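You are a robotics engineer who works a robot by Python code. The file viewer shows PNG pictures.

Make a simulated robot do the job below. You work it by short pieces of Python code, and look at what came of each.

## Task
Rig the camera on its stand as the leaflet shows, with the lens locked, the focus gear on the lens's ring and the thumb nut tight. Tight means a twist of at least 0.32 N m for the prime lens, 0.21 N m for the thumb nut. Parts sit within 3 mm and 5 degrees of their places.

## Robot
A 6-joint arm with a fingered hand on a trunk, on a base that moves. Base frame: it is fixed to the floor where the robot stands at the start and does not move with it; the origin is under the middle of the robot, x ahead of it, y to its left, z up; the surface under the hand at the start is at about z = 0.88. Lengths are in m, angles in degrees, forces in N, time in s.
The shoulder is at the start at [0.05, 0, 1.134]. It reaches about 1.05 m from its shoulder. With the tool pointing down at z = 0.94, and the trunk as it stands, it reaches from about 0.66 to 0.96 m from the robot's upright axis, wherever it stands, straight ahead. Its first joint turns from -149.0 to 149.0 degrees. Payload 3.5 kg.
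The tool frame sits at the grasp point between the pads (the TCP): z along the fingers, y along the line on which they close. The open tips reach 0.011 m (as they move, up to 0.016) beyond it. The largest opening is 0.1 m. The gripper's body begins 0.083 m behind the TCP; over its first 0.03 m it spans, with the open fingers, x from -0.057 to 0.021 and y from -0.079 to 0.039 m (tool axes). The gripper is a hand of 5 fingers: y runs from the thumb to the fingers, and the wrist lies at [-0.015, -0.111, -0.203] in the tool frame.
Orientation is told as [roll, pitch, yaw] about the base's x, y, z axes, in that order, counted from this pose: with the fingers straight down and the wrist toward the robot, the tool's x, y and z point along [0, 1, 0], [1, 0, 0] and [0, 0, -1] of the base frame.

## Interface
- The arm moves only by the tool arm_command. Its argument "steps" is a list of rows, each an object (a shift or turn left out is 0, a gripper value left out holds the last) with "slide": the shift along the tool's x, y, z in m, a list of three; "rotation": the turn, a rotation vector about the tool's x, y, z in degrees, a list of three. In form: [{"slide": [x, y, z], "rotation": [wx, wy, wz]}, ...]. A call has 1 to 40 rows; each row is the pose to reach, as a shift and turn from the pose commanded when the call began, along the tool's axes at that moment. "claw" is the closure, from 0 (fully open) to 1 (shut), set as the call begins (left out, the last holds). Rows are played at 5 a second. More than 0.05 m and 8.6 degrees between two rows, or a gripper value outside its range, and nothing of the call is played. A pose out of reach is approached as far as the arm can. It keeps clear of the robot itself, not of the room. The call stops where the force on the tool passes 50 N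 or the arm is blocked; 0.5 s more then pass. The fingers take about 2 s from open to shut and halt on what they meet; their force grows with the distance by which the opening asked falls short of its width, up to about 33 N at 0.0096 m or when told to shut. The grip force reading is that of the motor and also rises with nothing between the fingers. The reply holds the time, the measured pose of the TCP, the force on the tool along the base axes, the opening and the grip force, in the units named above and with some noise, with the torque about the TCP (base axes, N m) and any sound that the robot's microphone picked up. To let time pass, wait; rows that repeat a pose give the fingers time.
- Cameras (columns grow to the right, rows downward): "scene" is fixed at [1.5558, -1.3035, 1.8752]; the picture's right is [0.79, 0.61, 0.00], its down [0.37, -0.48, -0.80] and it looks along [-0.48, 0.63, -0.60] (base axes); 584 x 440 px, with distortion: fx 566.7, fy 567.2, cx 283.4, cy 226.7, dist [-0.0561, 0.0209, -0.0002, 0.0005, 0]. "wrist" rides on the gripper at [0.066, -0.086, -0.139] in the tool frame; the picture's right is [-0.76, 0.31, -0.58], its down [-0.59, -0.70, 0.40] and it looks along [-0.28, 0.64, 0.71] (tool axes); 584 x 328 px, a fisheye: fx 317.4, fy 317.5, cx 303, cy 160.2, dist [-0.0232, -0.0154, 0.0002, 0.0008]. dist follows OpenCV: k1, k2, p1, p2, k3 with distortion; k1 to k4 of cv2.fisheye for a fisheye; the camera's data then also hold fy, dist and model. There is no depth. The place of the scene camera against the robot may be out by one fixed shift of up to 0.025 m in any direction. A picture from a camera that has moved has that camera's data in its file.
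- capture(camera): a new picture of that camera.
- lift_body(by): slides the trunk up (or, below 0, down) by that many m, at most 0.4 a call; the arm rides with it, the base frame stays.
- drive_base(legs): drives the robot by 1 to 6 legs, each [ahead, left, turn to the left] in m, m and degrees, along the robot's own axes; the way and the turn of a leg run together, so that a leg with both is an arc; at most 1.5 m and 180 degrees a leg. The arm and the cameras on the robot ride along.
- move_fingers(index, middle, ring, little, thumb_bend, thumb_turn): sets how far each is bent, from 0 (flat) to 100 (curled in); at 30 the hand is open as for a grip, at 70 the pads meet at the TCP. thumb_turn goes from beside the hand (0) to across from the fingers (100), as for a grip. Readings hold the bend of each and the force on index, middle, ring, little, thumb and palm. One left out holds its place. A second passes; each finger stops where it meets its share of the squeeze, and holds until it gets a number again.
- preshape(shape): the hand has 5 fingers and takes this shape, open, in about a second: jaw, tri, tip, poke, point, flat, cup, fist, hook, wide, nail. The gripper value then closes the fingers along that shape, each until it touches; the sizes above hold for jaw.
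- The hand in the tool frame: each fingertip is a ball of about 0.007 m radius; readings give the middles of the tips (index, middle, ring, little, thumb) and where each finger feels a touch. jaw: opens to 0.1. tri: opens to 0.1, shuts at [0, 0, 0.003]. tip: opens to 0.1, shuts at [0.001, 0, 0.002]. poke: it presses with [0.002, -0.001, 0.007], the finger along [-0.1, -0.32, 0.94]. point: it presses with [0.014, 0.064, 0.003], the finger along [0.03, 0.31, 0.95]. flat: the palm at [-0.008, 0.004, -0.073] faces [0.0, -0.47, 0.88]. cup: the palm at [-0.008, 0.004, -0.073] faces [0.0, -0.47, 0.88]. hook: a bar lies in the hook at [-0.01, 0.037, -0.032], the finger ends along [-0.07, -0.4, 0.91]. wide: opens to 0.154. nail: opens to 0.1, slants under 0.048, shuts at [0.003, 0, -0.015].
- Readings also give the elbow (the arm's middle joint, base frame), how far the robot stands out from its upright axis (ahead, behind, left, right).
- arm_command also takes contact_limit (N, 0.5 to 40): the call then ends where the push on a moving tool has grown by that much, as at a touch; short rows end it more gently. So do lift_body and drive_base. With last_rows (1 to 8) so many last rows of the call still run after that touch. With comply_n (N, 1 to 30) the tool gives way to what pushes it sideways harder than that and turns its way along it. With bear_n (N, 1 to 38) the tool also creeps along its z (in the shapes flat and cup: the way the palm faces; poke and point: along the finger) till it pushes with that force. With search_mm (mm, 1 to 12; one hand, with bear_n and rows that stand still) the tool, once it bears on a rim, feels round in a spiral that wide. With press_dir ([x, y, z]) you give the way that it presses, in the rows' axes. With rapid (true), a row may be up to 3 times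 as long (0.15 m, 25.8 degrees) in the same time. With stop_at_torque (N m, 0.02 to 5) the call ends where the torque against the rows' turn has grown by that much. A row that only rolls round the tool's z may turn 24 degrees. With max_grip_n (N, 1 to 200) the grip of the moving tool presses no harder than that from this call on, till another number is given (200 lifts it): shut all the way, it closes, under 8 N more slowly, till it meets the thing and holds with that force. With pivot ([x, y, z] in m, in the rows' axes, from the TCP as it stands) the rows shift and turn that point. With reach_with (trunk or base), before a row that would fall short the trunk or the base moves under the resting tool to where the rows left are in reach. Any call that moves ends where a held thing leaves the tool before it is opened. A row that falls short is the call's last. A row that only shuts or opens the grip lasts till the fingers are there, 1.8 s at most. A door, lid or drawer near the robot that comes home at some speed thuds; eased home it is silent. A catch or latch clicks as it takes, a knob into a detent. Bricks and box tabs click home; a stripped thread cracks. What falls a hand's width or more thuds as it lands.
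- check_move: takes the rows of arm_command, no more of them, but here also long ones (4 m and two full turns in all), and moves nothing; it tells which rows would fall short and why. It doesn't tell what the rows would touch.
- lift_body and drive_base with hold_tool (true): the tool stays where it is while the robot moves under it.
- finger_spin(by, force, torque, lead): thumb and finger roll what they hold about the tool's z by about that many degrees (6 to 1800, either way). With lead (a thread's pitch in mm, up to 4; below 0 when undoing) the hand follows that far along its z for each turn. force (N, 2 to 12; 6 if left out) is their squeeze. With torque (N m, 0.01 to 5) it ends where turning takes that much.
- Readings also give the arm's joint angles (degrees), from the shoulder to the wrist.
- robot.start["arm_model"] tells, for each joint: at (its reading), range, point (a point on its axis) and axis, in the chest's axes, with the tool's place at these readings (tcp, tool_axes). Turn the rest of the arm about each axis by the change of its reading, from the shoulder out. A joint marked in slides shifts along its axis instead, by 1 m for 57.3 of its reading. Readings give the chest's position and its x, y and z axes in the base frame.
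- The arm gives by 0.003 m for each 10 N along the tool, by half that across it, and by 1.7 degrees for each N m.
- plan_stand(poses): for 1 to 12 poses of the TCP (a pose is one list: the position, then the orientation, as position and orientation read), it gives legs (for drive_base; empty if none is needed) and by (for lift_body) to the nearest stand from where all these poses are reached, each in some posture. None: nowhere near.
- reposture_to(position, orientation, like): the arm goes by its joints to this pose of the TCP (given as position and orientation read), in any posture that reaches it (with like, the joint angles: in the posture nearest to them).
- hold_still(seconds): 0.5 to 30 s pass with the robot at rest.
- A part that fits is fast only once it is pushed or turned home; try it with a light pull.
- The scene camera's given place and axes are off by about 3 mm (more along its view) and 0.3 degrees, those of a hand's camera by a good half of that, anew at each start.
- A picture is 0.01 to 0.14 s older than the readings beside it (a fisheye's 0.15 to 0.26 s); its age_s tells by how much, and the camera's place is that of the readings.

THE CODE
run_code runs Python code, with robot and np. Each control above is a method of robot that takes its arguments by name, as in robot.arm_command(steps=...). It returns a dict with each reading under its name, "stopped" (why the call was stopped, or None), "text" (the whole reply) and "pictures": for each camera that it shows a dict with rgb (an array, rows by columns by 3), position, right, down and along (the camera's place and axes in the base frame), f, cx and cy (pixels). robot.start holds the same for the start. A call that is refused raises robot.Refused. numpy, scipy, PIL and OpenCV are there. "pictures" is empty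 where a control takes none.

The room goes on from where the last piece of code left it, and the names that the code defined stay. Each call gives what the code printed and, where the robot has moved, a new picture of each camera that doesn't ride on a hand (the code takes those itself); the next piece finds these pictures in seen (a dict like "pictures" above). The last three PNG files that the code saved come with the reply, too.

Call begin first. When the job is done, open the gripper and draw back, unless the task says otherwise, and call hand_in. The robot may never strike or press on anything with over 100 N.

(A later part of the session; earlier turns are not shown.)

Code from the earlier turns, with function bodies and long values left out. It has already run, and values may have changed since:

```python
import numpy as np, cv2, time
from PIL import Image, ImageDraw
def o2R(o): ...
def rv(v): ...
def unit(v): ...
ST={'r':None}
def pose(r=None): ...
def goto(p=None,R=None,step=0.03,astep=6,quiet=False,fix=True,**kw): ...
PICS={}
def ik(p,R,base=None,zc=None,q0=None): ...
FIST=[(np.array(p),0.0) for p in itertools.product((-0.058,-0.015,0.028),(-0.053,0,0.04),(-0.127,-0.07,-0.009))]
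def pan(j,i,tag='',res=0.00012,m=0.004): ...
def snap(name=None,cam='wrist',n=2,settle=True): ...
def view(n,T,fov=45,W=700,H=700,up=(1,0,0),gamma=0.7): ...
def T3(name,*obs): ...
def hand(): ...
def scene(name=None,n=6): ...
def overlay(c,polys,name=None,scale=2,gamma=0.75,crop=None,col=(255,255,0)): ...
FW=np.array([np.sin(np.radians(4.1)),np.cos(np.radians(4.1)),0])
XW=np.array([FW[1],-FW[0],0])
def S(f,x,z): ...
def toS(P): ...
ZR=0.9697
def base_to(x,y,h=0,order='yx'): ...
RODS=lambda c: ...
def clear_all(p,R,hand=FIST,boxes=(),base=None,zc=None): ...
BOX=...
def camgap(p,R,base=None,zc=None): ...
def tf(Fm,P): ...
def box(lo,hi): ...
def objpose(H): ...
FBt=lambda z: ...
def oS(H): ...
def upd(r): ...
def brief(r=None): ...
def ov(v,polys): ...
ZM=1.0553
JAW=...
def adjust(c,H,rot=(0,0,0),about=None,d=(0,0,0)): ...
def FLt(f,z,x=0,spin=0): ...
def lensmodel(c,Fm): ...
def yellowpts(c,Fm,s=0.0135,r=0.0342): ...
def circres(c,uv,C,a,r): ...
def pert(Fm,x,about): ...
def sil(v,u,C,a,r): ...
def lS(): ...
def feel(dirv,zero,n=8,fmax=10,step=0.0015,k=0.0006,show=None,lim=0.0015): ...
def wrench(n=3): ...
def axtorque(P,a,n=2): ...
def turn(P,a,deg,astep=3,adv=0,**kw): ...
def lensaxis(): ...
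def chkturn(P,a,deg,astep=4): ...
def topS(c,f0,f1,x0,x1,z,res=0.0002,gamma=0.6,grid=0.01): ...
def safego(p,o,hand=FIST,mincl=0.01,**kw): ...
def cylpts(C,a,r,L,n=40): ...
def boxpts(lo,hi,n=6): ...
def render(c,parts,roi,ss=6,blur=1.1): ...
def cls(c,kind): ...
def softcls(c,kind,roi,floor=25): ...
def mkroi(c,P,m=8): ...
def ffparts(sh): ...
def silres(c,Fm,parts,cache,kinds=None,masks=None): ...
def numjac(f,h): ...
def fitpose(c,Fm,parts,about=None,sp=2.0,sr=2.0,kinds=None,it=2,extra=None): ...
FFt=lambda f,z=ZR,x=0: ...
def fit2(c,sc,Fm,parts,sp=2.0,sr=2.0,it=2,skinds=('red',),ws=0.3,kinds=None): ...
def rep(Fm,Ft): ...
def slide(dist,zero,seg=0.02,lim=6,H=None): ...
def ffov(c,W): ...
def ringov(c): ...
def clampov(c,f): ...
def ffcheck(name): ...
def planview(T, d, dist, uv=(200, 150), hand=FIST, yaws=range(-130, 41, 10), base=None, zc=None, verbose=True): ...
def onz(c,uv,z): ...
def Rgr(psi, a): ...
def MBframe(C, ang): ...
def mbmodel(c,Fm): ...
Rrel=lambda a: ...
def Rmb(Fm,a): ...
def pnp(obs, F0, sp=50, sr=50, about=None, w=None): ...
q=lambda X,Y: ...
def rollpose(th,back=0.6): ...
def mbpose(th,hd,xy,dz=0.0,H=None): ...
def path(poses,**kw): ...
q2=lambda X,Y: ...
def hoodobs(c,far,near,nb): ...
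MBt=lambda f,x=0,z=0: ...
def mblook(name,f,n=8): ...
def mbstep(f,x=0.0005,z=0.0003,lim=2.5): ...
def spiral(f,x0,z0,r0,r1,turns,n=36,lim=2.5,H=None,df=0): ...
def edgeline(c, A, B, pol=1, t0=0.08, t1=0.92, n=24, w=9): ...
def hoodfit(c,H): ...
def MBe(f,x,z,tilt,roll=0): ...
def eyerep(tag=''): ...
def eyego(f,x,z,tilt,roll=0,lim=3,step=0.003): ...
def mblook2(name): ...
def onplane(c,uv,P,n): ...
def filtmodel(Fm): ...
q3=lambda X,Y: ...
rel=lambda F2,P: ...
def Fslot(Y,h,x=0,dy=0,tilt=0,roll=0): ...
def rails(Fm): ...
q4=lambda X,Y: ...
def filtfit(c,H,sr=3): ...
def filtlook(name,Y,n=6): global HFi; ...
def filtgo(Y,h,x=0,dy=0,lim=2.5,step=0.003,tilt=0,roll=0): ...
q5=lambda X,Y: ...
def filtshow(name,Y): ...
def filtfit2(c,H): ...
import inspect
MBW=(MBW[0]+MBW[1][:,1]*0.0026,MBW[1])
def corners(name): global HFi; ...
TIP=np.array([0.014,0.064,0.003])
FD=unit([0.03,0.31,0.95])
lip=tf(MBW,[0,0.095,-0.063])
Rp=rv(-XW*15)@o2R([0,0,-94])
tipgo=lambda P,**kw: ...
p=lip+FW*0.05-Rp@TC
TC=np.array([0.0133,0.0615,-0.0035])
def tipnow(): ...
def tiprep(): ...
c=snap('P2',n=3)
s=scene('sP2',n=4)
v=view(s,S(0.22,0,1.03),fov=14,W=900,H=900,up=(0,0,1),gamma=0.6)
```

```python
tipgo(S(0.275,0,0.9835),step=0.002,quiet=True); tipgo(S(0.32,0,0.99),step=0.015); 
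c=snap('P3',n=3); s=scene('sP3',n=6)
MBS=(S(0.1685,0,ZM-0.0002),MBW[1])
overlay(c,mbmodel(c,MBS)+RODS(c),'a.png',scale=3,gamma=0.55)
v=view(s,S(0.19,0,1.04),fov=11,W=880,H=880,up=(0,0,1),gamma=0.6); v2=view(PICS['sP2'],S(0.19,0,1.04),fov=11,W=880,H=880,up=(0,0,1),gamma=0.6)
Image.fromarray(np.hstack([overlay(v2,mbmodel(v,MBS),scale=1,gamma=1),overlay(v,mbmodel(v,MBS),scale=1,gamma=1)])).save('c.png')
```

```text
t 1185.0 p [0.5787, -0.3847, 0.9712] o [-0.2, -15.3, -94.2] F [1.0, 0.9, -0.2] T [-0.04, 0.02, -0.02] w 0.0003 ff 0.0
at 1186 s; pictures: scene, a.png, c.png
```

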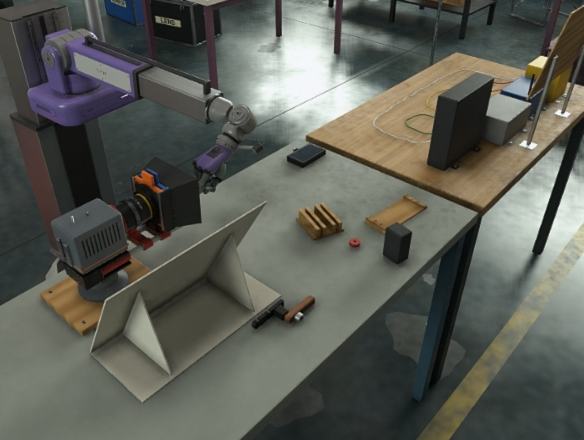

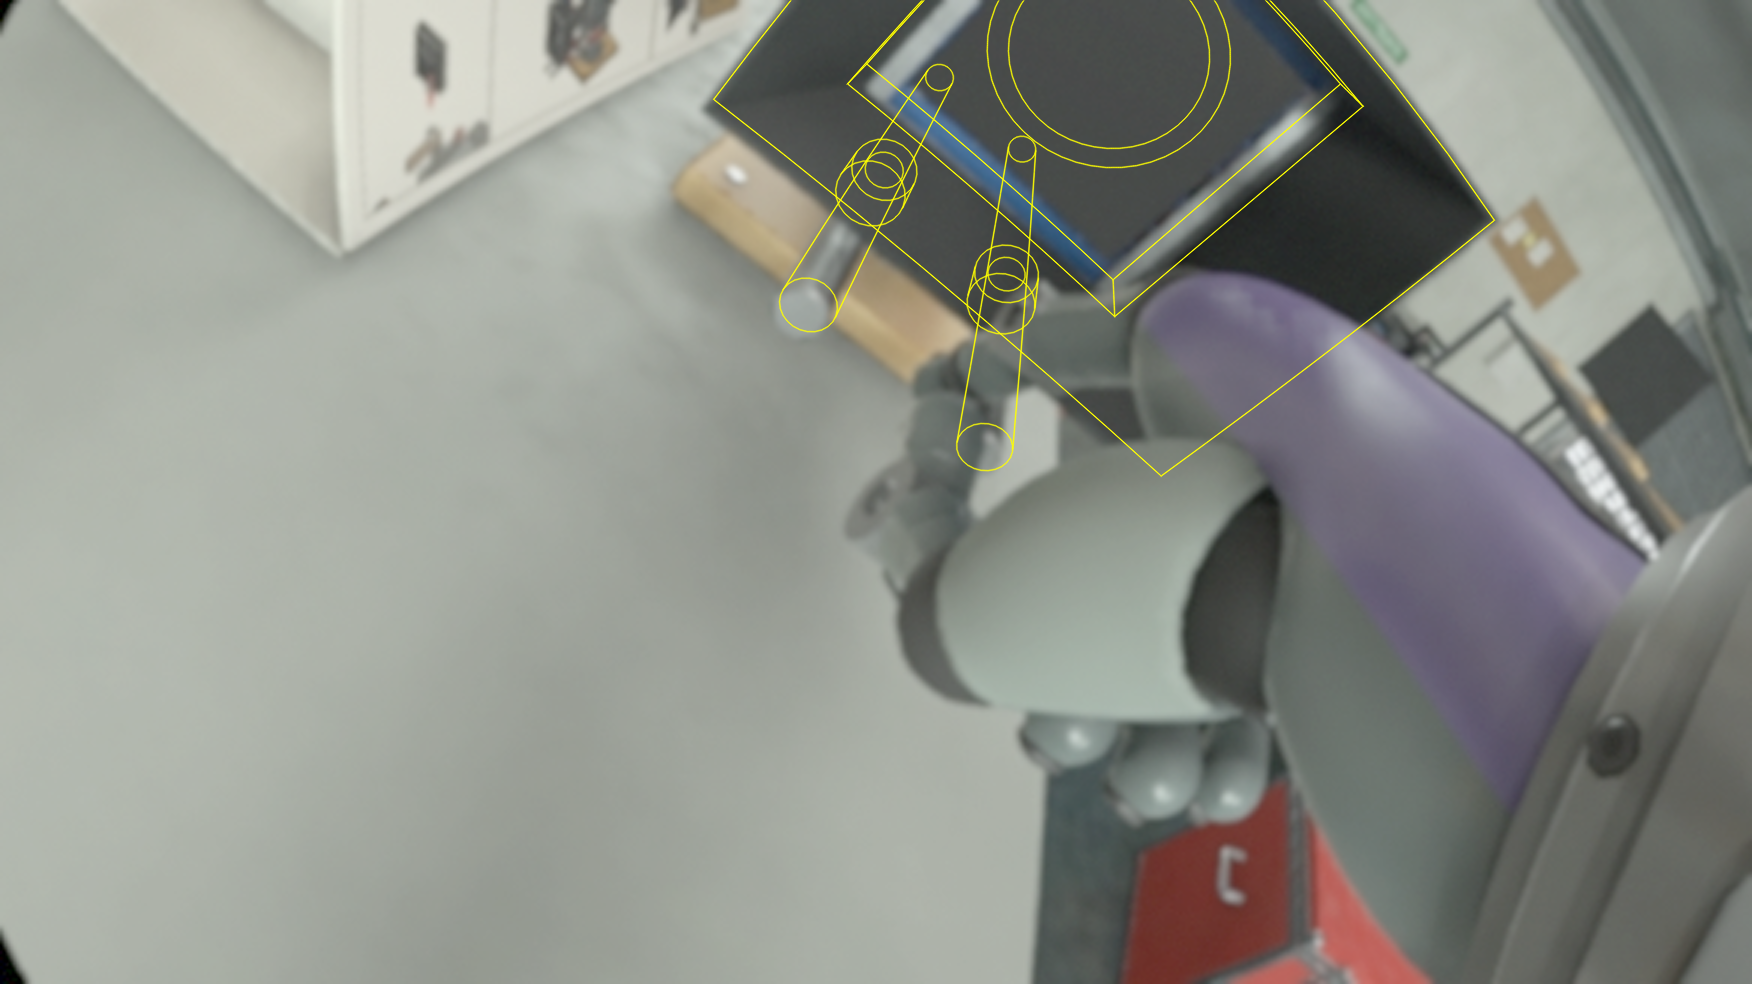

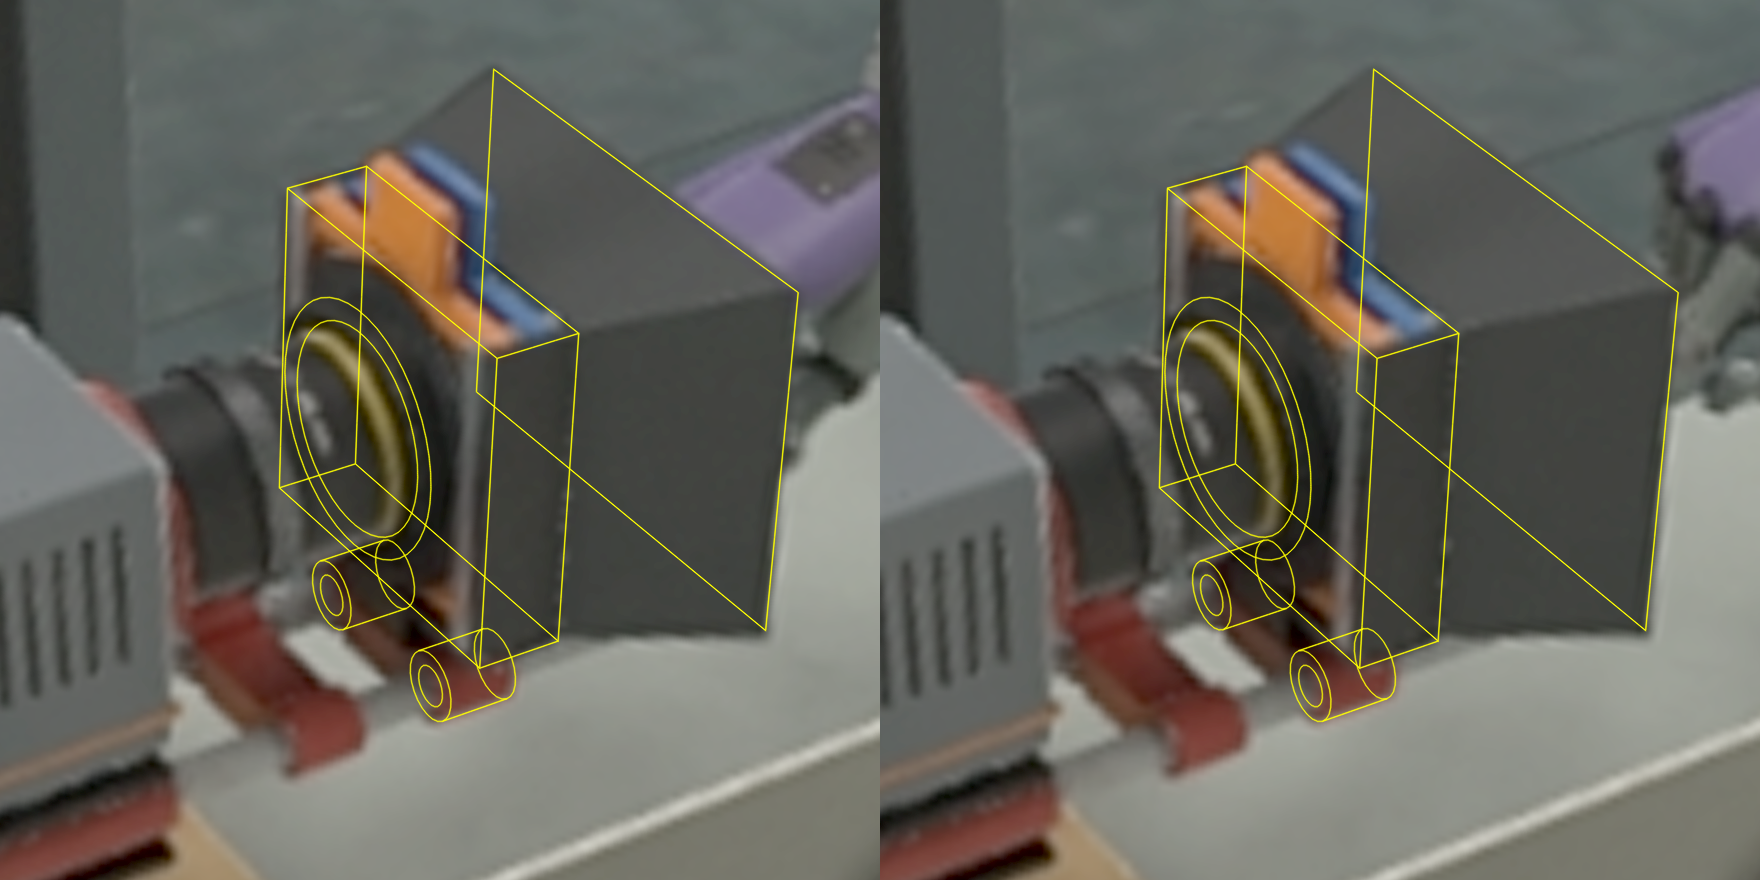

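```python
MBW=MBS
for sx in (1,-1):
    tipgo(S(0.305,sx*0.03,ZR-0.001),step=0.01,quiet=True,contact_limit=3); tiprep()
    for f in (0.295,0.292,0.2895,0.287):
        r=tipgo(S(f,sx*0.03,ZR-0.001),step=0.002,contact_limit=3,quiet=True); tiprep()
        if np.array(ST['r']['mean force'])@FW>3.5: break
    tipgo(S(0.308,sx*0.03,ZR),step=0.006,quiet=True)
tipgo(S(0.335,0,1.0),step=0.015)
s=scene('sP4',n=6)
v=view(s,S(0.19,0,1.04),fov=11,W=880,H=880,up=(0,0,1),gamma=0.6); v2=view(PICS['sP3'],S(0.19,0,1.04),fov=11,W=880,H=880,up=(0,0,1),gamma=0.6)
Image.fromarray(np.hstack([overlay(v2,mbmodel(v,MBS),scale=1,gamma=1),overlay(v,mbmodel(v,MBS),scale=1,gamma=1)])).save('c.png')
```

```text
tip(f,x,z) [0.3043 0.0304 0.9679] F(f,x,z) [-0.25  0.25  0.15] [0.0, 0.0, 0.0, 0.1, 0.0, 0.0]
tip(f,x,z) [0.2948 0.0308 0.9687] F(f,x,z) [1.89 0.04 0.11] [2.2, 0.0, 0.1, 0.0, 0.1, 0.0]
tip(f,x,z) [0.2953 0.0304 0.9686] F(f,x,z) [3.05 0.71 0.89] [3.9, 0.1, 0.0, 0.1, 0.0, 0.1]
tip(f,x,z) [0.2937 0.0317 0.9703] F(f,x,z) [ 5.23  0.29 -1.12] [4.6, 0.1, 0.1, 0.0, 0.1, 0.1]
tip(f,x,z) [ 0.3038 -0.0288  0.9682] F(f,x,z) [ 0.23 -0.01  0.1 ] [0.0, 0.1, 0.1, 0.1, 0.0, 0.0]
tip(f,x,z) [ 0.2936 -0.0303  0.968 ] F(f,x,z) [-0.23  0.03 -0.06] [0.5, 0.0, 0.1, 0.1, 0.0, 0.0]
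tip(f,x,z) [ 0.2946 -0.0269  0.9674] F(f,x,z) [ 1.57 -0.2   0.39] [1.7, 0.1, 0.0, 0.1, 0.1, 0.0]
tip(f,x,z) [ 0.2948 -0.0299  0.9671] F(f,x,z) [ 5.81  0.36 -0.18] [5.8, 0.0, 0.1, 0.1, 0.1, 0.1]
t 1206.1 p [0.5803, -0.3653, 0.9807] o [0.1, -14.8, -94.0] F [-0.8, -0.2, 0.1] T [0.03, -0.01, -0.01] w 0.0932 ff 0.0
at 1206 s; pictures: scene, c.png
```

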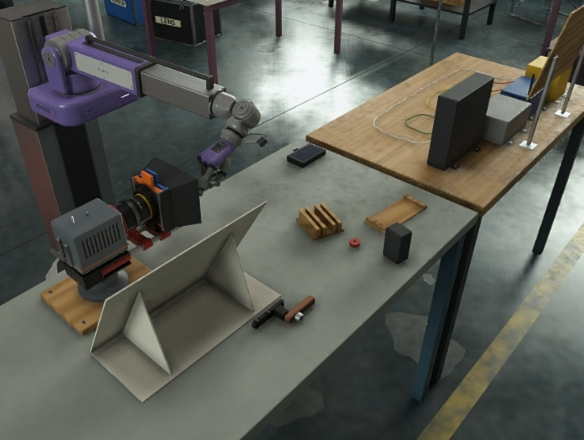

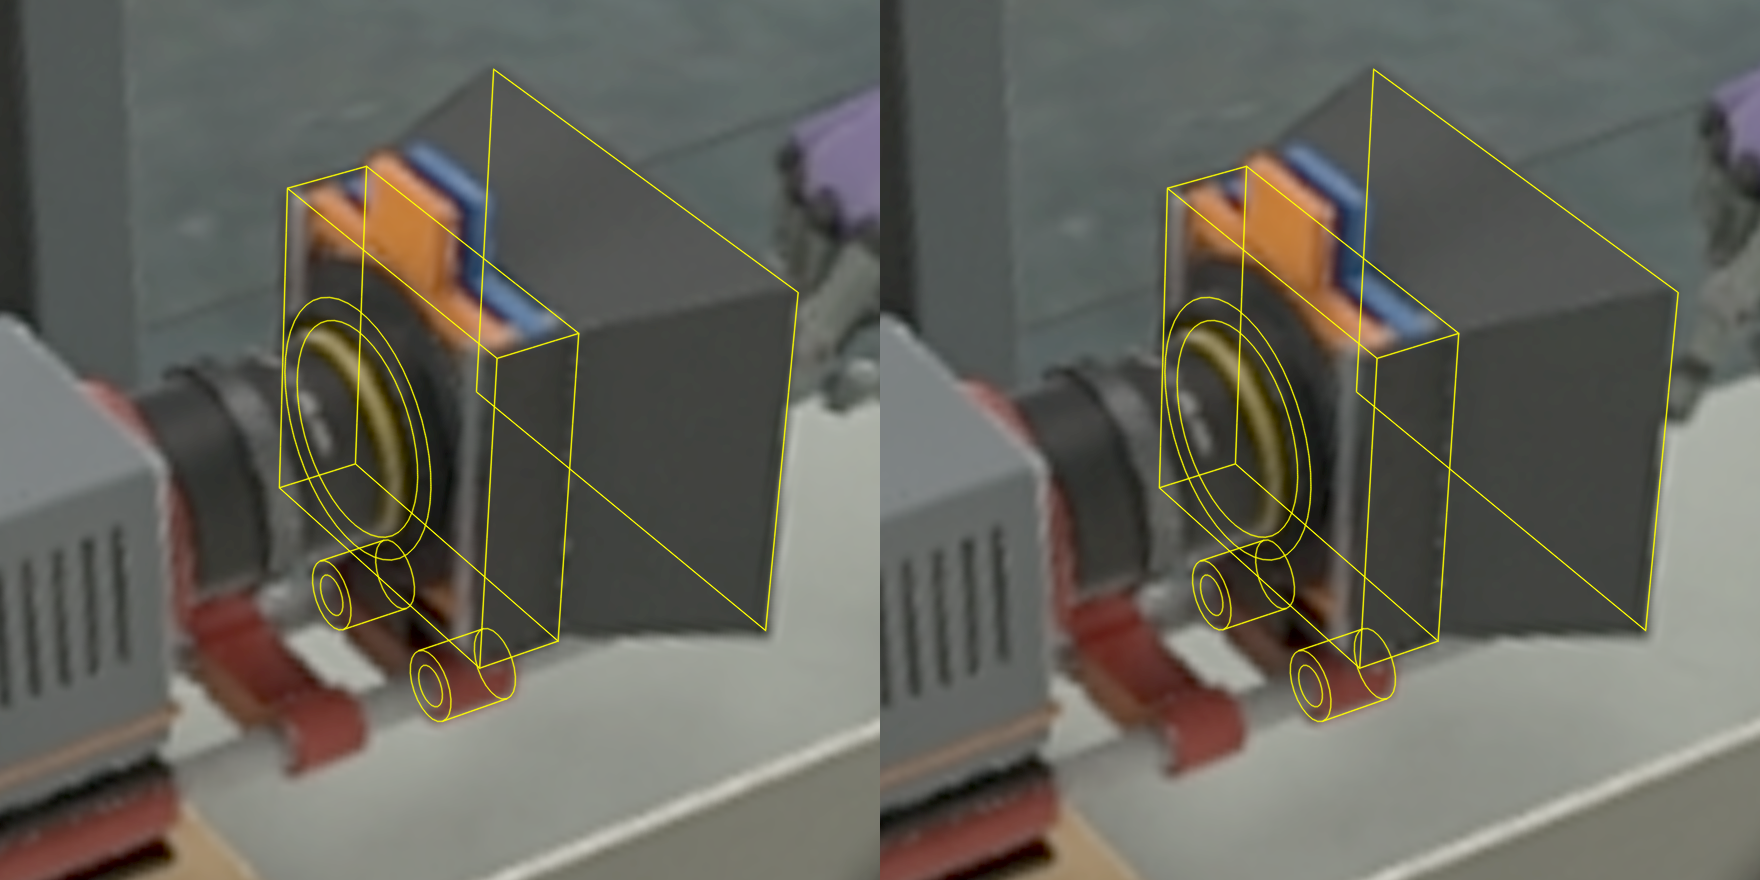

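```python
p,R=pose()
goto([p[0],p[1]+0.01,1.27],R)
upd(robot.preshape(shape='fist'))
goto([0.56,-0.42,1.30],[0,0,-30])
T=S(-0.066,0,1.06)
for by in (-0.66,-0.8,-0.95,-1.05):
  for d in ([0,1,-0.5],[0.5,1,-0.6],[0.2,1,-1.2]):
    print(by,d,end=' '); planview(T,d,0.24,base=[-0.24,by,0],zc=1.15)
c=snap('Q0',n=2); Image.fromarray(c['rgb']).resize((1752,984),Image.LANCZOS).save('a.png')
Image.fromarray(pan(1,2) if False else c['rgb']).save('/tmp/x.png') if False else None
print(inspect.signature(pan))
```

```text
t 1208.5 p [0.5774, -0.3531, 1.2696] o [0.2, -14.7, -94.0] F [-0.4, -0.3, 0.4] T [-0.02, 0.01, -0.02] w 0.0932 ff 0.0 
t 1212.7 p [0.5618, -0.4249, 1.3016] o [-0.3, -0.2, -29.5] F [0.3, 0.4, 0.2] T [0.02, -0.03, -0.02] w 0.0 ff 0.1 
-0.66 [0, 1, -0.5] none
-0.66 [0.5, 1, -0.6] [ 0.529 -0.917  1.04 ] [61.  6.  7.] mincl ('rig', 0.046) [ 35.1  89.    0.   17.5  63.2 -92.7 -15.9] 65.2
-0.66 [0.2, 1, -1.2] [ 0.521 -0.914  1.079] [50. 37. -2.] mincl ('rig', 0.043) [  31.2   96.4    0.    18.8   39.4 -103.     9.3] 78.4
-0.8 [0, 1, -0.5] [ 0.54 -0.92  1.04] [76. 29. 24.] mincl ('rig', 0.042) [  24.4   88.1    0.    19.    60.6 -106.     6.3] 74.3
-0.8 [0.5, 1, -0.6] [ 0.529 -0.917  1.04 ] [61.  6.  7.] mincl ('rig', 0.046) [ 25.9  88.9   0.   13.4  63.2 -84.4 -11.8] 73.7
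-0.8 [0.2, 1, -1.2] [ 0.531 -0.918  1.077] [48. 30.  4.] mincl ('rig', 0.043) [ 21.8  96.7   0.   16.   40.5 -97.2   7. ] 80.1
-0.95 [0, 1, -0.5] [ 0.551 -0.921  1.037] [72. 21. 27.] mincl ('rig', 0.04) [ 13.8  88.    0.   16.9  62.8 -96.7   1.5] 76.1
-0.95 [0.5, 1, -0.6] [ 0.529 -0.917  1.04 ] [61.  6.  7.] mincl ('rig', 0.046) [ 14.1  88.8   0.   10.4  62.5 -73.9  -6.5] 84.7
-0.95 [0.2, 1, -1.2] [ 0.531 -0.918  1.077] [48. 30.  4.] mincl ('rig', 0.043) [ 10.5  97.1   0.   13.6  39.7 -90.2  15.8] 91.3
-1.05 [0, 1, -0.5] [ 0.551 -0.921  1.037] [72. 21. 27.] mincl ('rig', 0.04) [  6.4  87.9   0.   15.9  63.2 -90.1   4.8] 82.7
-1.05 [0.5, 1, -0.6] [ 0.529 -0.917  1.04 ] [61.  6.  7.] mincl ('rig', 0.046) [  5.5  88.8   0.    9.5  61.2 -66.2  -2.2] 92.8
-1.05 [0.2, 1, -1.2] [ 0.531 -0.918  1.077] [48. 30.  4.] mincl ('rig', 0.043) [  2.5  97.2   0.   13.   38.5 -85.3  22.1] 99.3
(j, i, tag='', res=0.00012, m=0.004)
at 1213 s; pictures: scene, a.png
```

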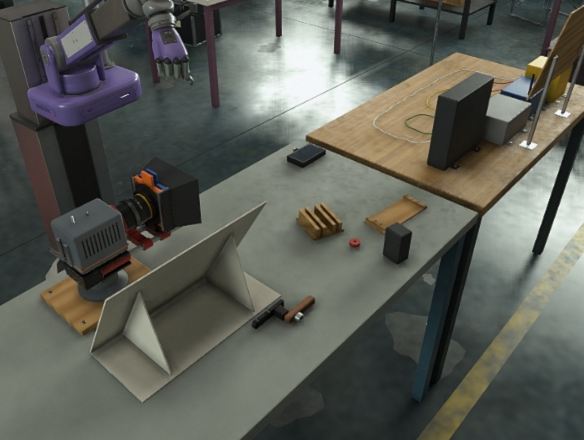

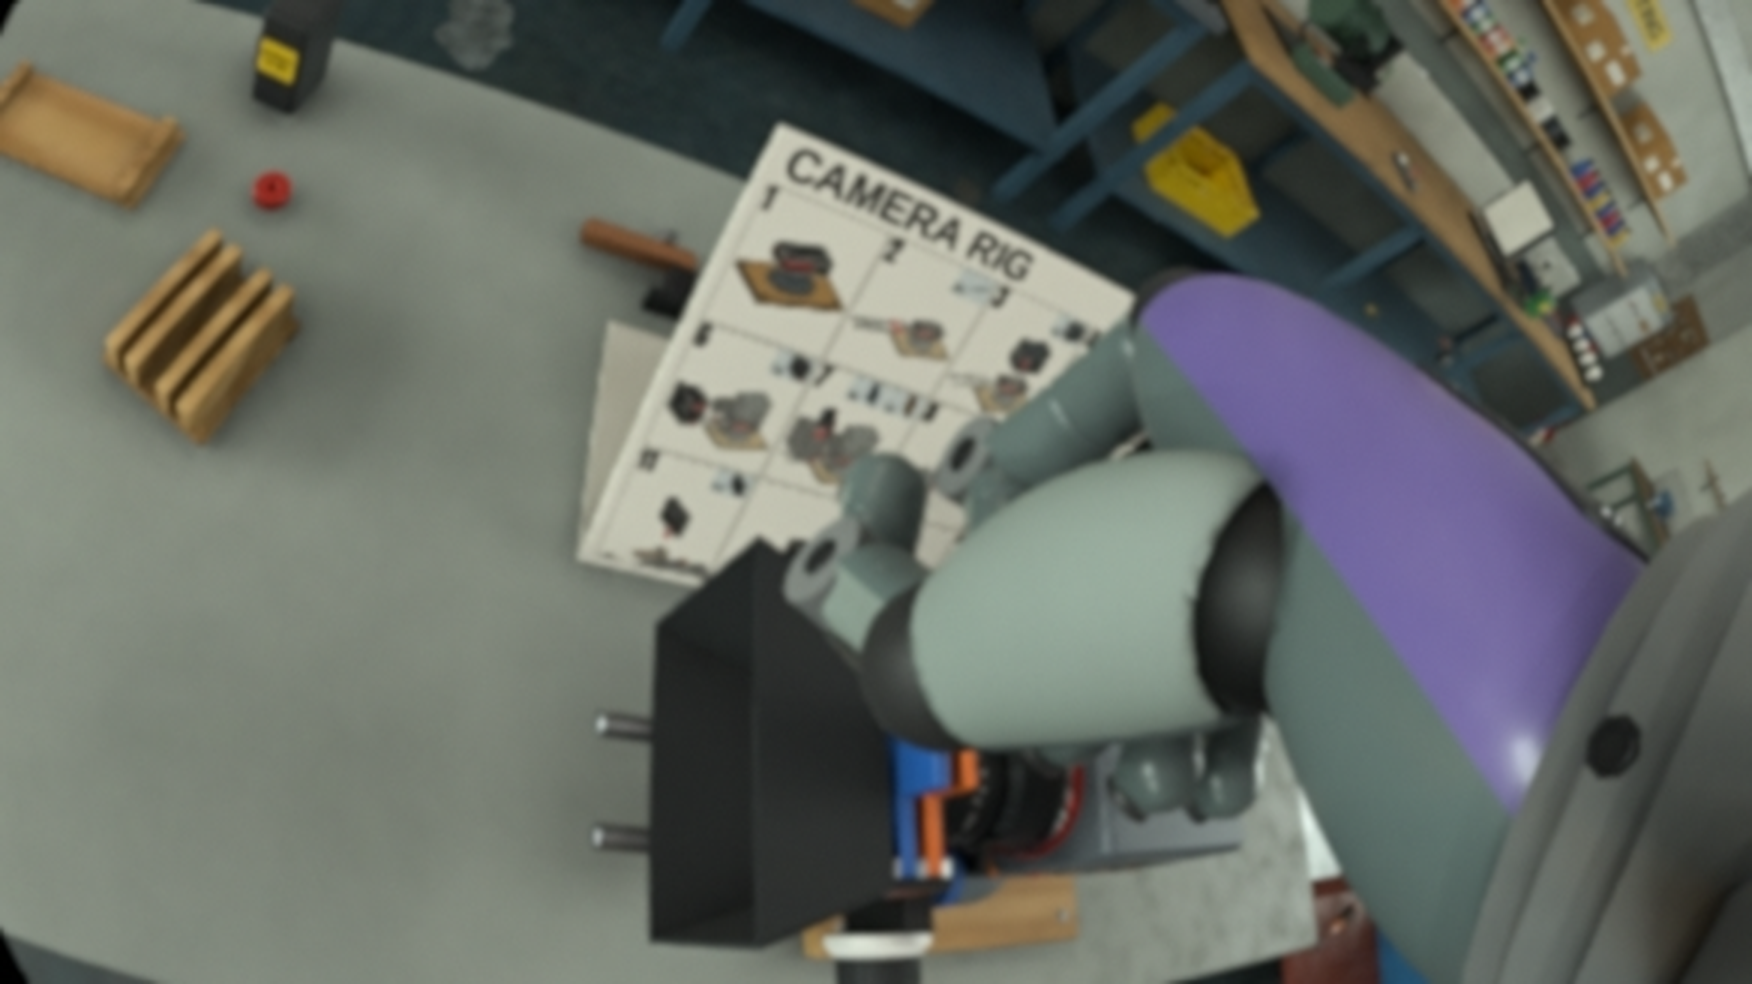

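```python
print(onz(PICS['N27'],(1020/3,305/3),0), onz(PICS['N27'],(835/3,92/3),0), onz(PICS['N27'],(1130/3,875/3),0))
goto([0.50,-0.36,1.30],[0,0,0])
base_to(-0.24,-0.8,0,'xy')
print(pose()[0])
```

```text
[-0.3225 -2.1974  0.    ] [ 0.2944 -2.6141  0.    ] [-0.7003 -0.8763  0.    ]
t 1214.7 p [0.501, -0.358, 1.3002] o [0.0, 0.0, 0.1] F [0.0, -0.5, 0.1] T [-0.02, 0.02, 0.0] w 0.0 ff 0.2 
t 1218.3 p [0.4558, -0.8854, 1.3004] o [0.3, 0.1, -0.2] F [-1.0, -0.4, 0.8] T [-0.02, -0.01, 0.01] w 0.0 ff 0.1 
base [-0.2454, -0.7917, -1.4]
[ 0.4558 -0.8854  1.3004]
at 1218 s; pictures: scene
```

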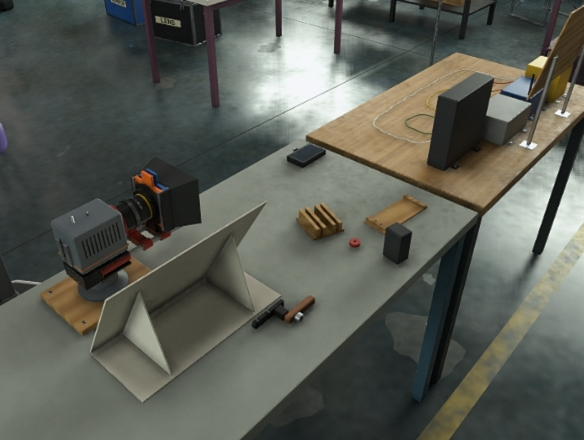

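```python
T=S(-0.066,0,1.06)
pv=planview(T,[0.2,1,-1.2],0.25)
safego([0.50,-0.97,1.27],pv[1]); safego(*pv,step=0.02)
c=snap('Q1',n=4)
v=view(c,T,fov=42,W=880,H=880,up=(0,0,1),gamma=0.55); a1=v['rgb']
pv=planview(T,[0,1,-0.5],0.245)
safego(*pv,step=0.02)
c=snap('Q2',n=4)
v=view(c,T,fov=42,W=880,H=880,up=(0,0,1),gamma=0.55)
Image.fromarray(np.hstack([a1,v['rgb']])).save('a.png')
```

```text
[ 0.562 -0.929  1.086] [39. 13. 24.] mincl ('rig', 0.037) [ 20.1  94.    0.   18.6  42.7 -95.6 -24.2] 57.0
t 1220.4 p [0.4999, -0.9707, 1.2695] o [39.4, 12.8, 24.0] F [0.3, -0.8, 0.3] T [-0.02, 0.01, 0.0] w 0.0 ff 0.0 
t 1222.8 p [0.5636, -0.9307, 1.0843] o [39.6, 12.8, 24.1] F [-0.5, -0.6, -0.6] T [0.0, 0.01, -0.01] w 0.0 ff 0.0 
[ 0.53  -0.922  1.046] [80. 37. 22.] mincl ('rig', 0.048) [  23.9   85.1    0.    18.9   58.8 -105.3   12.9] 79.8
t 1225.4 p [0.5296, -0.9217, 1.048] o [80.1, 37.3, 21.9] F [0.6, 0.7, 0.2] T [-0.04, -0.02, 0.03] w 0.0 ff 0.0
at 1226 s; pictures: scene, a.png
```

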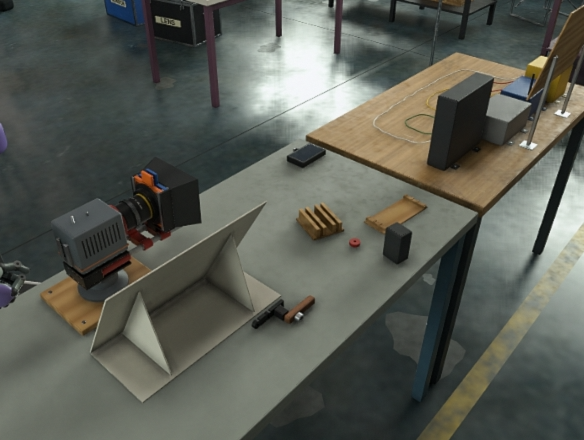

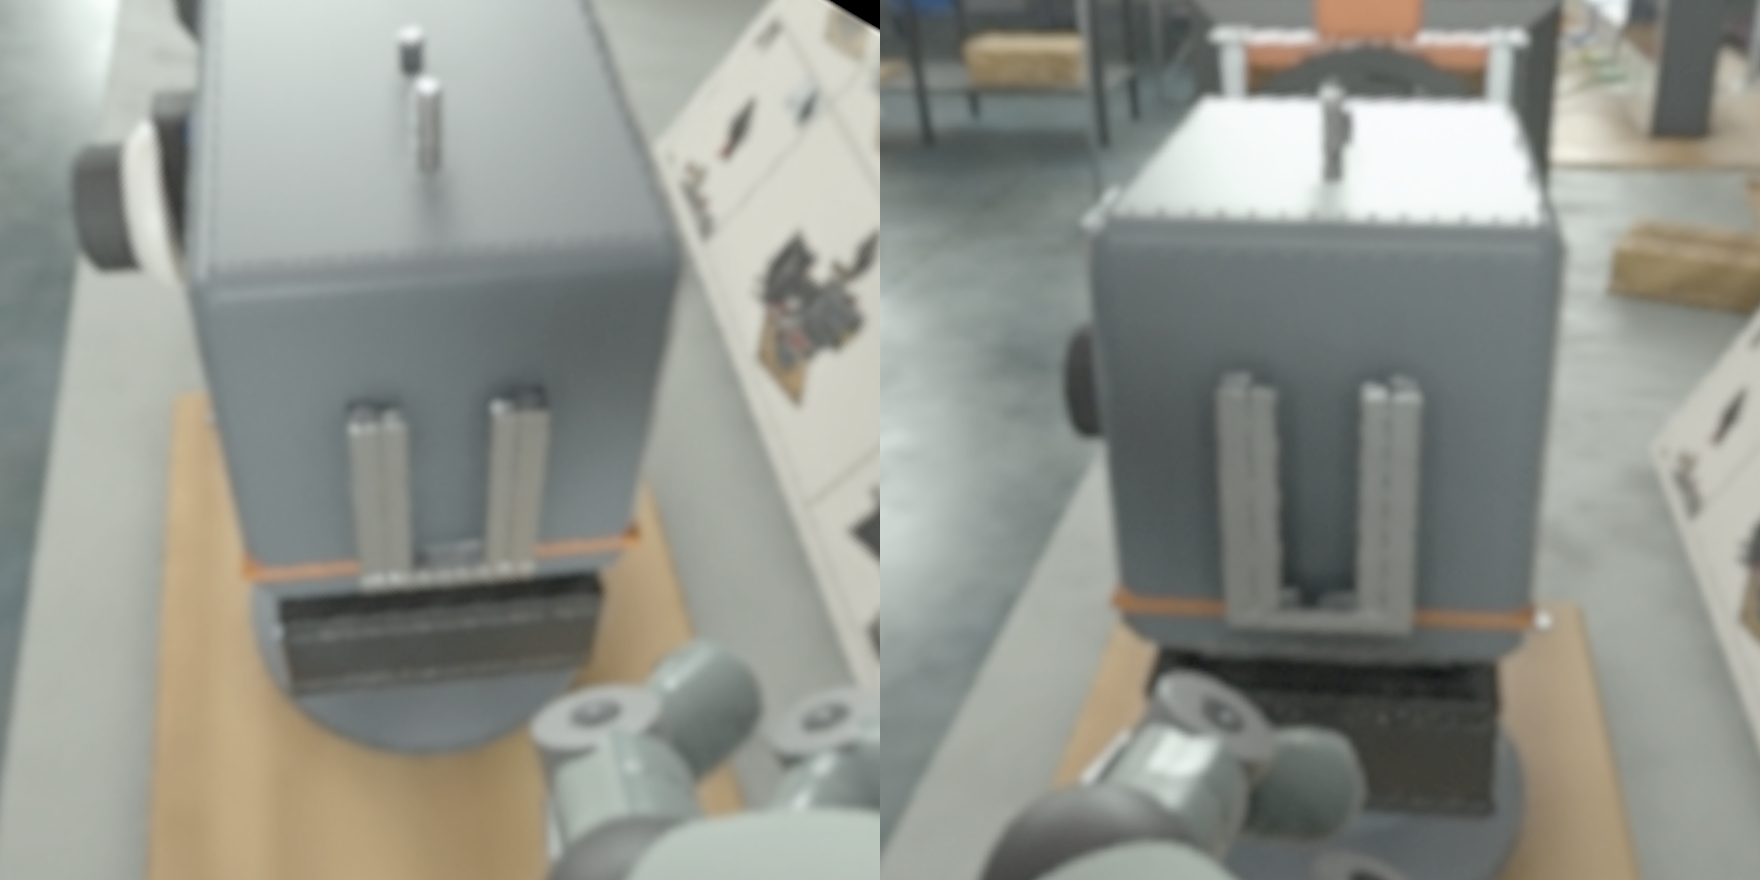

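```python
v1=view('Q1',T,fov=42,W=880,H=880,up=(0,0,1),gamma=0.55); v2=view('Q2',T,fov=42,W=880,H=880,up=(0,0,1),gamma=0.55)
pts={'Lout':((349,427),(1219-880,391)),'Lin':((405,422),(1275-880,392)),'Rin':((490,408),(1363-880,396)),'Rout':((548,404),(1420-880,398)),'Lbot':((362,590),(1228-880,628)),'Rbot':((535,575),(1412-880,634)),'studtop':((428,82),(1331-880,88)),'studbot':((429,170),(1333-880,178))}
for k,(a,b) in pts.items():
    P=T3(k,(v1,a),(v2,b)); print('   ',toS(P).round(4))
T2=S(-0.067,0,1.075)
pv=planview(T2,[0,0.15,-1],0.22)
safego([0.53,-0.96,1.2],pose()[1]); safego([0.53,-0.94,1.2],pv[1]); safego(*pv,step=0.02)
c=snap('Q3',n=5)
v=view(c,T2,fov=32,W=1200,H=1000,up=FW,gamma=0.55); Image.fromarray(v['rgb']).save('a.png')
```

```text
Lout [ 0.5412 -0.8314  1.074 ] [[-1.8, 0.9], [1.9, -0.6]]
    [-0.0729 -0.0197  1.074 ]
Lin [ 0.5527 -0.8323  1.0742] [[-1.7, 0.8], [1.8, -0.6]]
    [-0.073  -0.0082  1.0742]
Rin [ 0.5709 -0.8301  1.0724] [[-2.3, 1.0], [2.4, -0.8]]
    [-0.0694  0.0097  1.0724]
Rout [ 0.5827 -0.8315  1.0727] [[-3.3, 1.4], [3.4, -1.2]]
    [-0.0701  0.0217  1.0727]
Lbot [ 0.5409 -0.8315  1.0147] [[-1.3, 0.7], [1.5, -0.5]]
    [-0.0731 -0.02    1.0147]
Rbot [ 0.5826 -0.8363  1.0167] [[-2.0, 0.9], [2.3, -0.7]]
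    [-0.0748  0.0219  1.0167]
studtop [ 0.5643 -0.7947  1.1279] [[-3.0, 1.4], [2.8, -1.1]]
    [-0.0347  0.0007  1.1279]
studbot [ 0.5645 -0.7963  1.109 ] [[-1.1, 0.5], [1.1, -0.4]]
    [-0.0362  0.001   1.109 ]
none
   >> 1227.3 {'out of reach, approached as far as the arm can': 'row 5 (row 5: joint 3 at its end (1 is at the shoulder); short by 0.018 m and 0.0 degrees)'}
t 1227.3 p [0.5279, -0.9489, 1.1557] o [79.7, 37.3, 21.2] F [-0.3, -0.4, -0.3] T [0.03, -0.02, -0.03] w 0.0 ff 0.0 
Traceback (most recent call last):
  File "code218", line 7, in <module>
    safego([0.53,-0.96,1.2],pose()[1]); safego([0.53,-0.94,1.2],pv[1]); safego(*pv,step=0.02)
                                                                ~~^^^
TypeError: 'NoneType' object is not subscriptable
at 1227 s; pictures: scene
```

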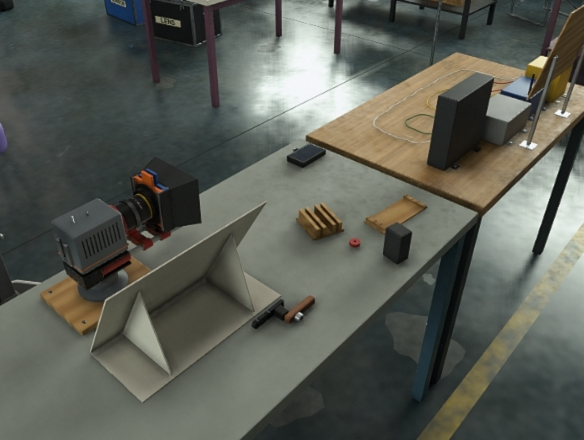

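```python
for d,dist in (([0,0.15,-1],0.24),([0,0.25,-1],0.24),([0,0.15,-1],0.26),([0.2,0.2,-1],0.25),([0.0,0.0,-1],0.26)):
    pv=planview(T2,d,dist)
    if pv is not None: print(d,dist); break
safego([0.50,-0.97,1.21],[40,15,15]); safego(pv[0]+[0,-0.02,0.04],pv[1]); safego(*pv,step=0.02)
c=snap('Q3',n=5)
v=view(c,T2,fov=32,W=1200,H=1000,up=FW,gamma=0.55); Image.fromarray(v['rgb']).save('a.png')
```

```text
none
none
[ 0.531 -0.897  1.161] [ 10.  36. -23.] mincl ('rig', 0.034) [  10.8  104.     0.    16.7    7.6 -101.    18.2] 86.5
[0, 0.15, -1] 0.26
t 1229.3 p [0.4995, -0.9688, 1.2108] o [40.1, 15.1, 15.2] F [0.2, -0.2, -0.1] T [0.0, -0.01, 0.0] w 0.0 ff 0.0 
t 1231.2 p [0.5297, -0.9162, 1.202] o [9.8, 35.9, -23.2] F [1.4, 0.2, 0.0] T [0.01, -0.02, 0.02] w 0.0 ff 0.1 
t 1232.2 p [0.5314, -0.8962, 1.1604] o [10.0, 35.9, -22.5] F [0.4, -0.1, -0.1] T [0.04, -0.02, -0.01] w 0.0 ff 0.1
at 1233 s; pictures: scene, a.png
```

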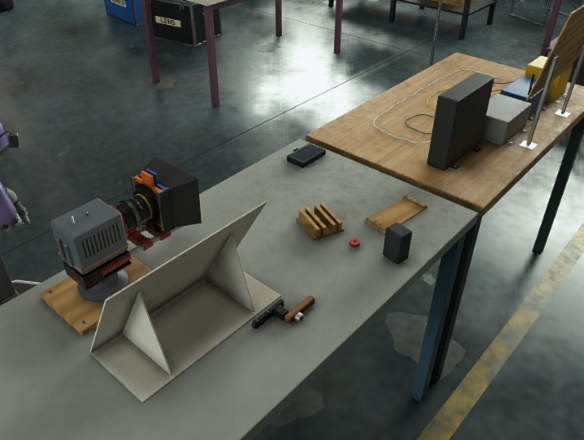

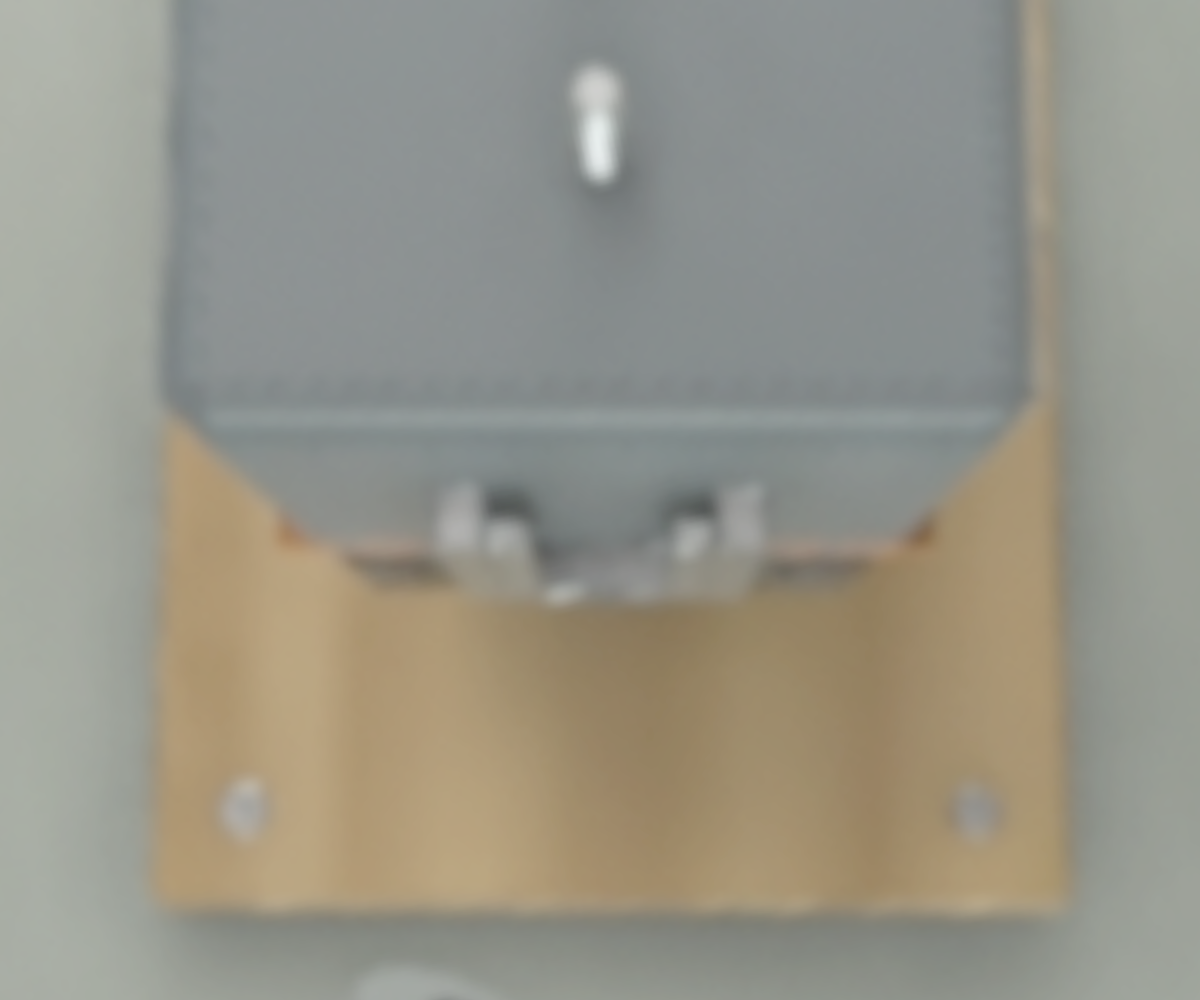

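```python
v3=v
p3={'Lout':(438,546),'Lin':(528,548),'Rin':(672,548),'Rout':(764,546),'studtop':(597,88),'studbot':(600,168)}
for k,b3 in p3.items():
    a,b=pts[k]; P=T3(k,(v1,a),(v2,b),(v3,b3)); print('   ',toS(P).round(4))
def RAILS(f0=-0.063,x0=0,zt=1.074,zb_=1.0155):
    out=[]
    for sx in(1,-1):
        for (xa,xb,fa,fb) in ((0.0145,0.0207,0,-0.0075),(0.009,0.0145,-0.004,-0.0075)):
            out+=[[S(f0+q[1],x0+sx*q[0],q[2]) for q in P] for P in box([xa,fb,zb_],[xb,fa,zt])]
    return out
BT=[[S(q[1],q[0],q[2]) for q in P] for P in box([-0.049,-0.063,1.0],[0.049,0.063,1.1075])]
im=[overlay(vv,RAILS()+BT+[[S(-0.031,0,1.127)],[S(-0.031,0,1.1075)],[S(0.006,0,1.116)]],scale=1,gamma=1) for vv in (v1,v2,v3)]
Image.fromarray(np.hstack(im[:2])).save('a.png'); Image.fromarray(im[2]).save('b.png')
```

```text
Lout [ 0.5411 -0.8312  1.0739] [[-2.6, 0.6], [1.4, -0.4], [2.1, 0.2]]
    [-0.0727 -0.0199  1.0739]
Lin [ 0.5525 -0.8323  1.0742] [[-2.8, 0.8], [0.7, -0.7], [3.6, -0.0]]
    [-0.073  -0.0084  1.0742]
Rin [ 0.5703 -0.8332  1.0745] [[-1.6, 5.4], [0.2, -3.8], [3.1, -3.6]]
    [-0.0726  0.0094  1.0745]
Rout [ 0.5819 -0.8339  1.0743] [[-3.6, 4.9], [0.9, -3.5], [5.2, -2.6]]
    [-0.0724  0.0211  1.0743]
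studtop [ 0.5644 -0.7927  1.1272] [[-4.7, -1.1], [2.9, 0.5], [2.8, 2.4]]
    [-0.0326  0.0006  1.1272]
studbot [ 0.5644 -0.7951  1.1085] [[-2.5, -0.8], [0.6, 0.4], [3.4, 1.3]]
    [-0.0351  0.0008  1.1085]
at 1233 s; pictures: a.png, b.png
```

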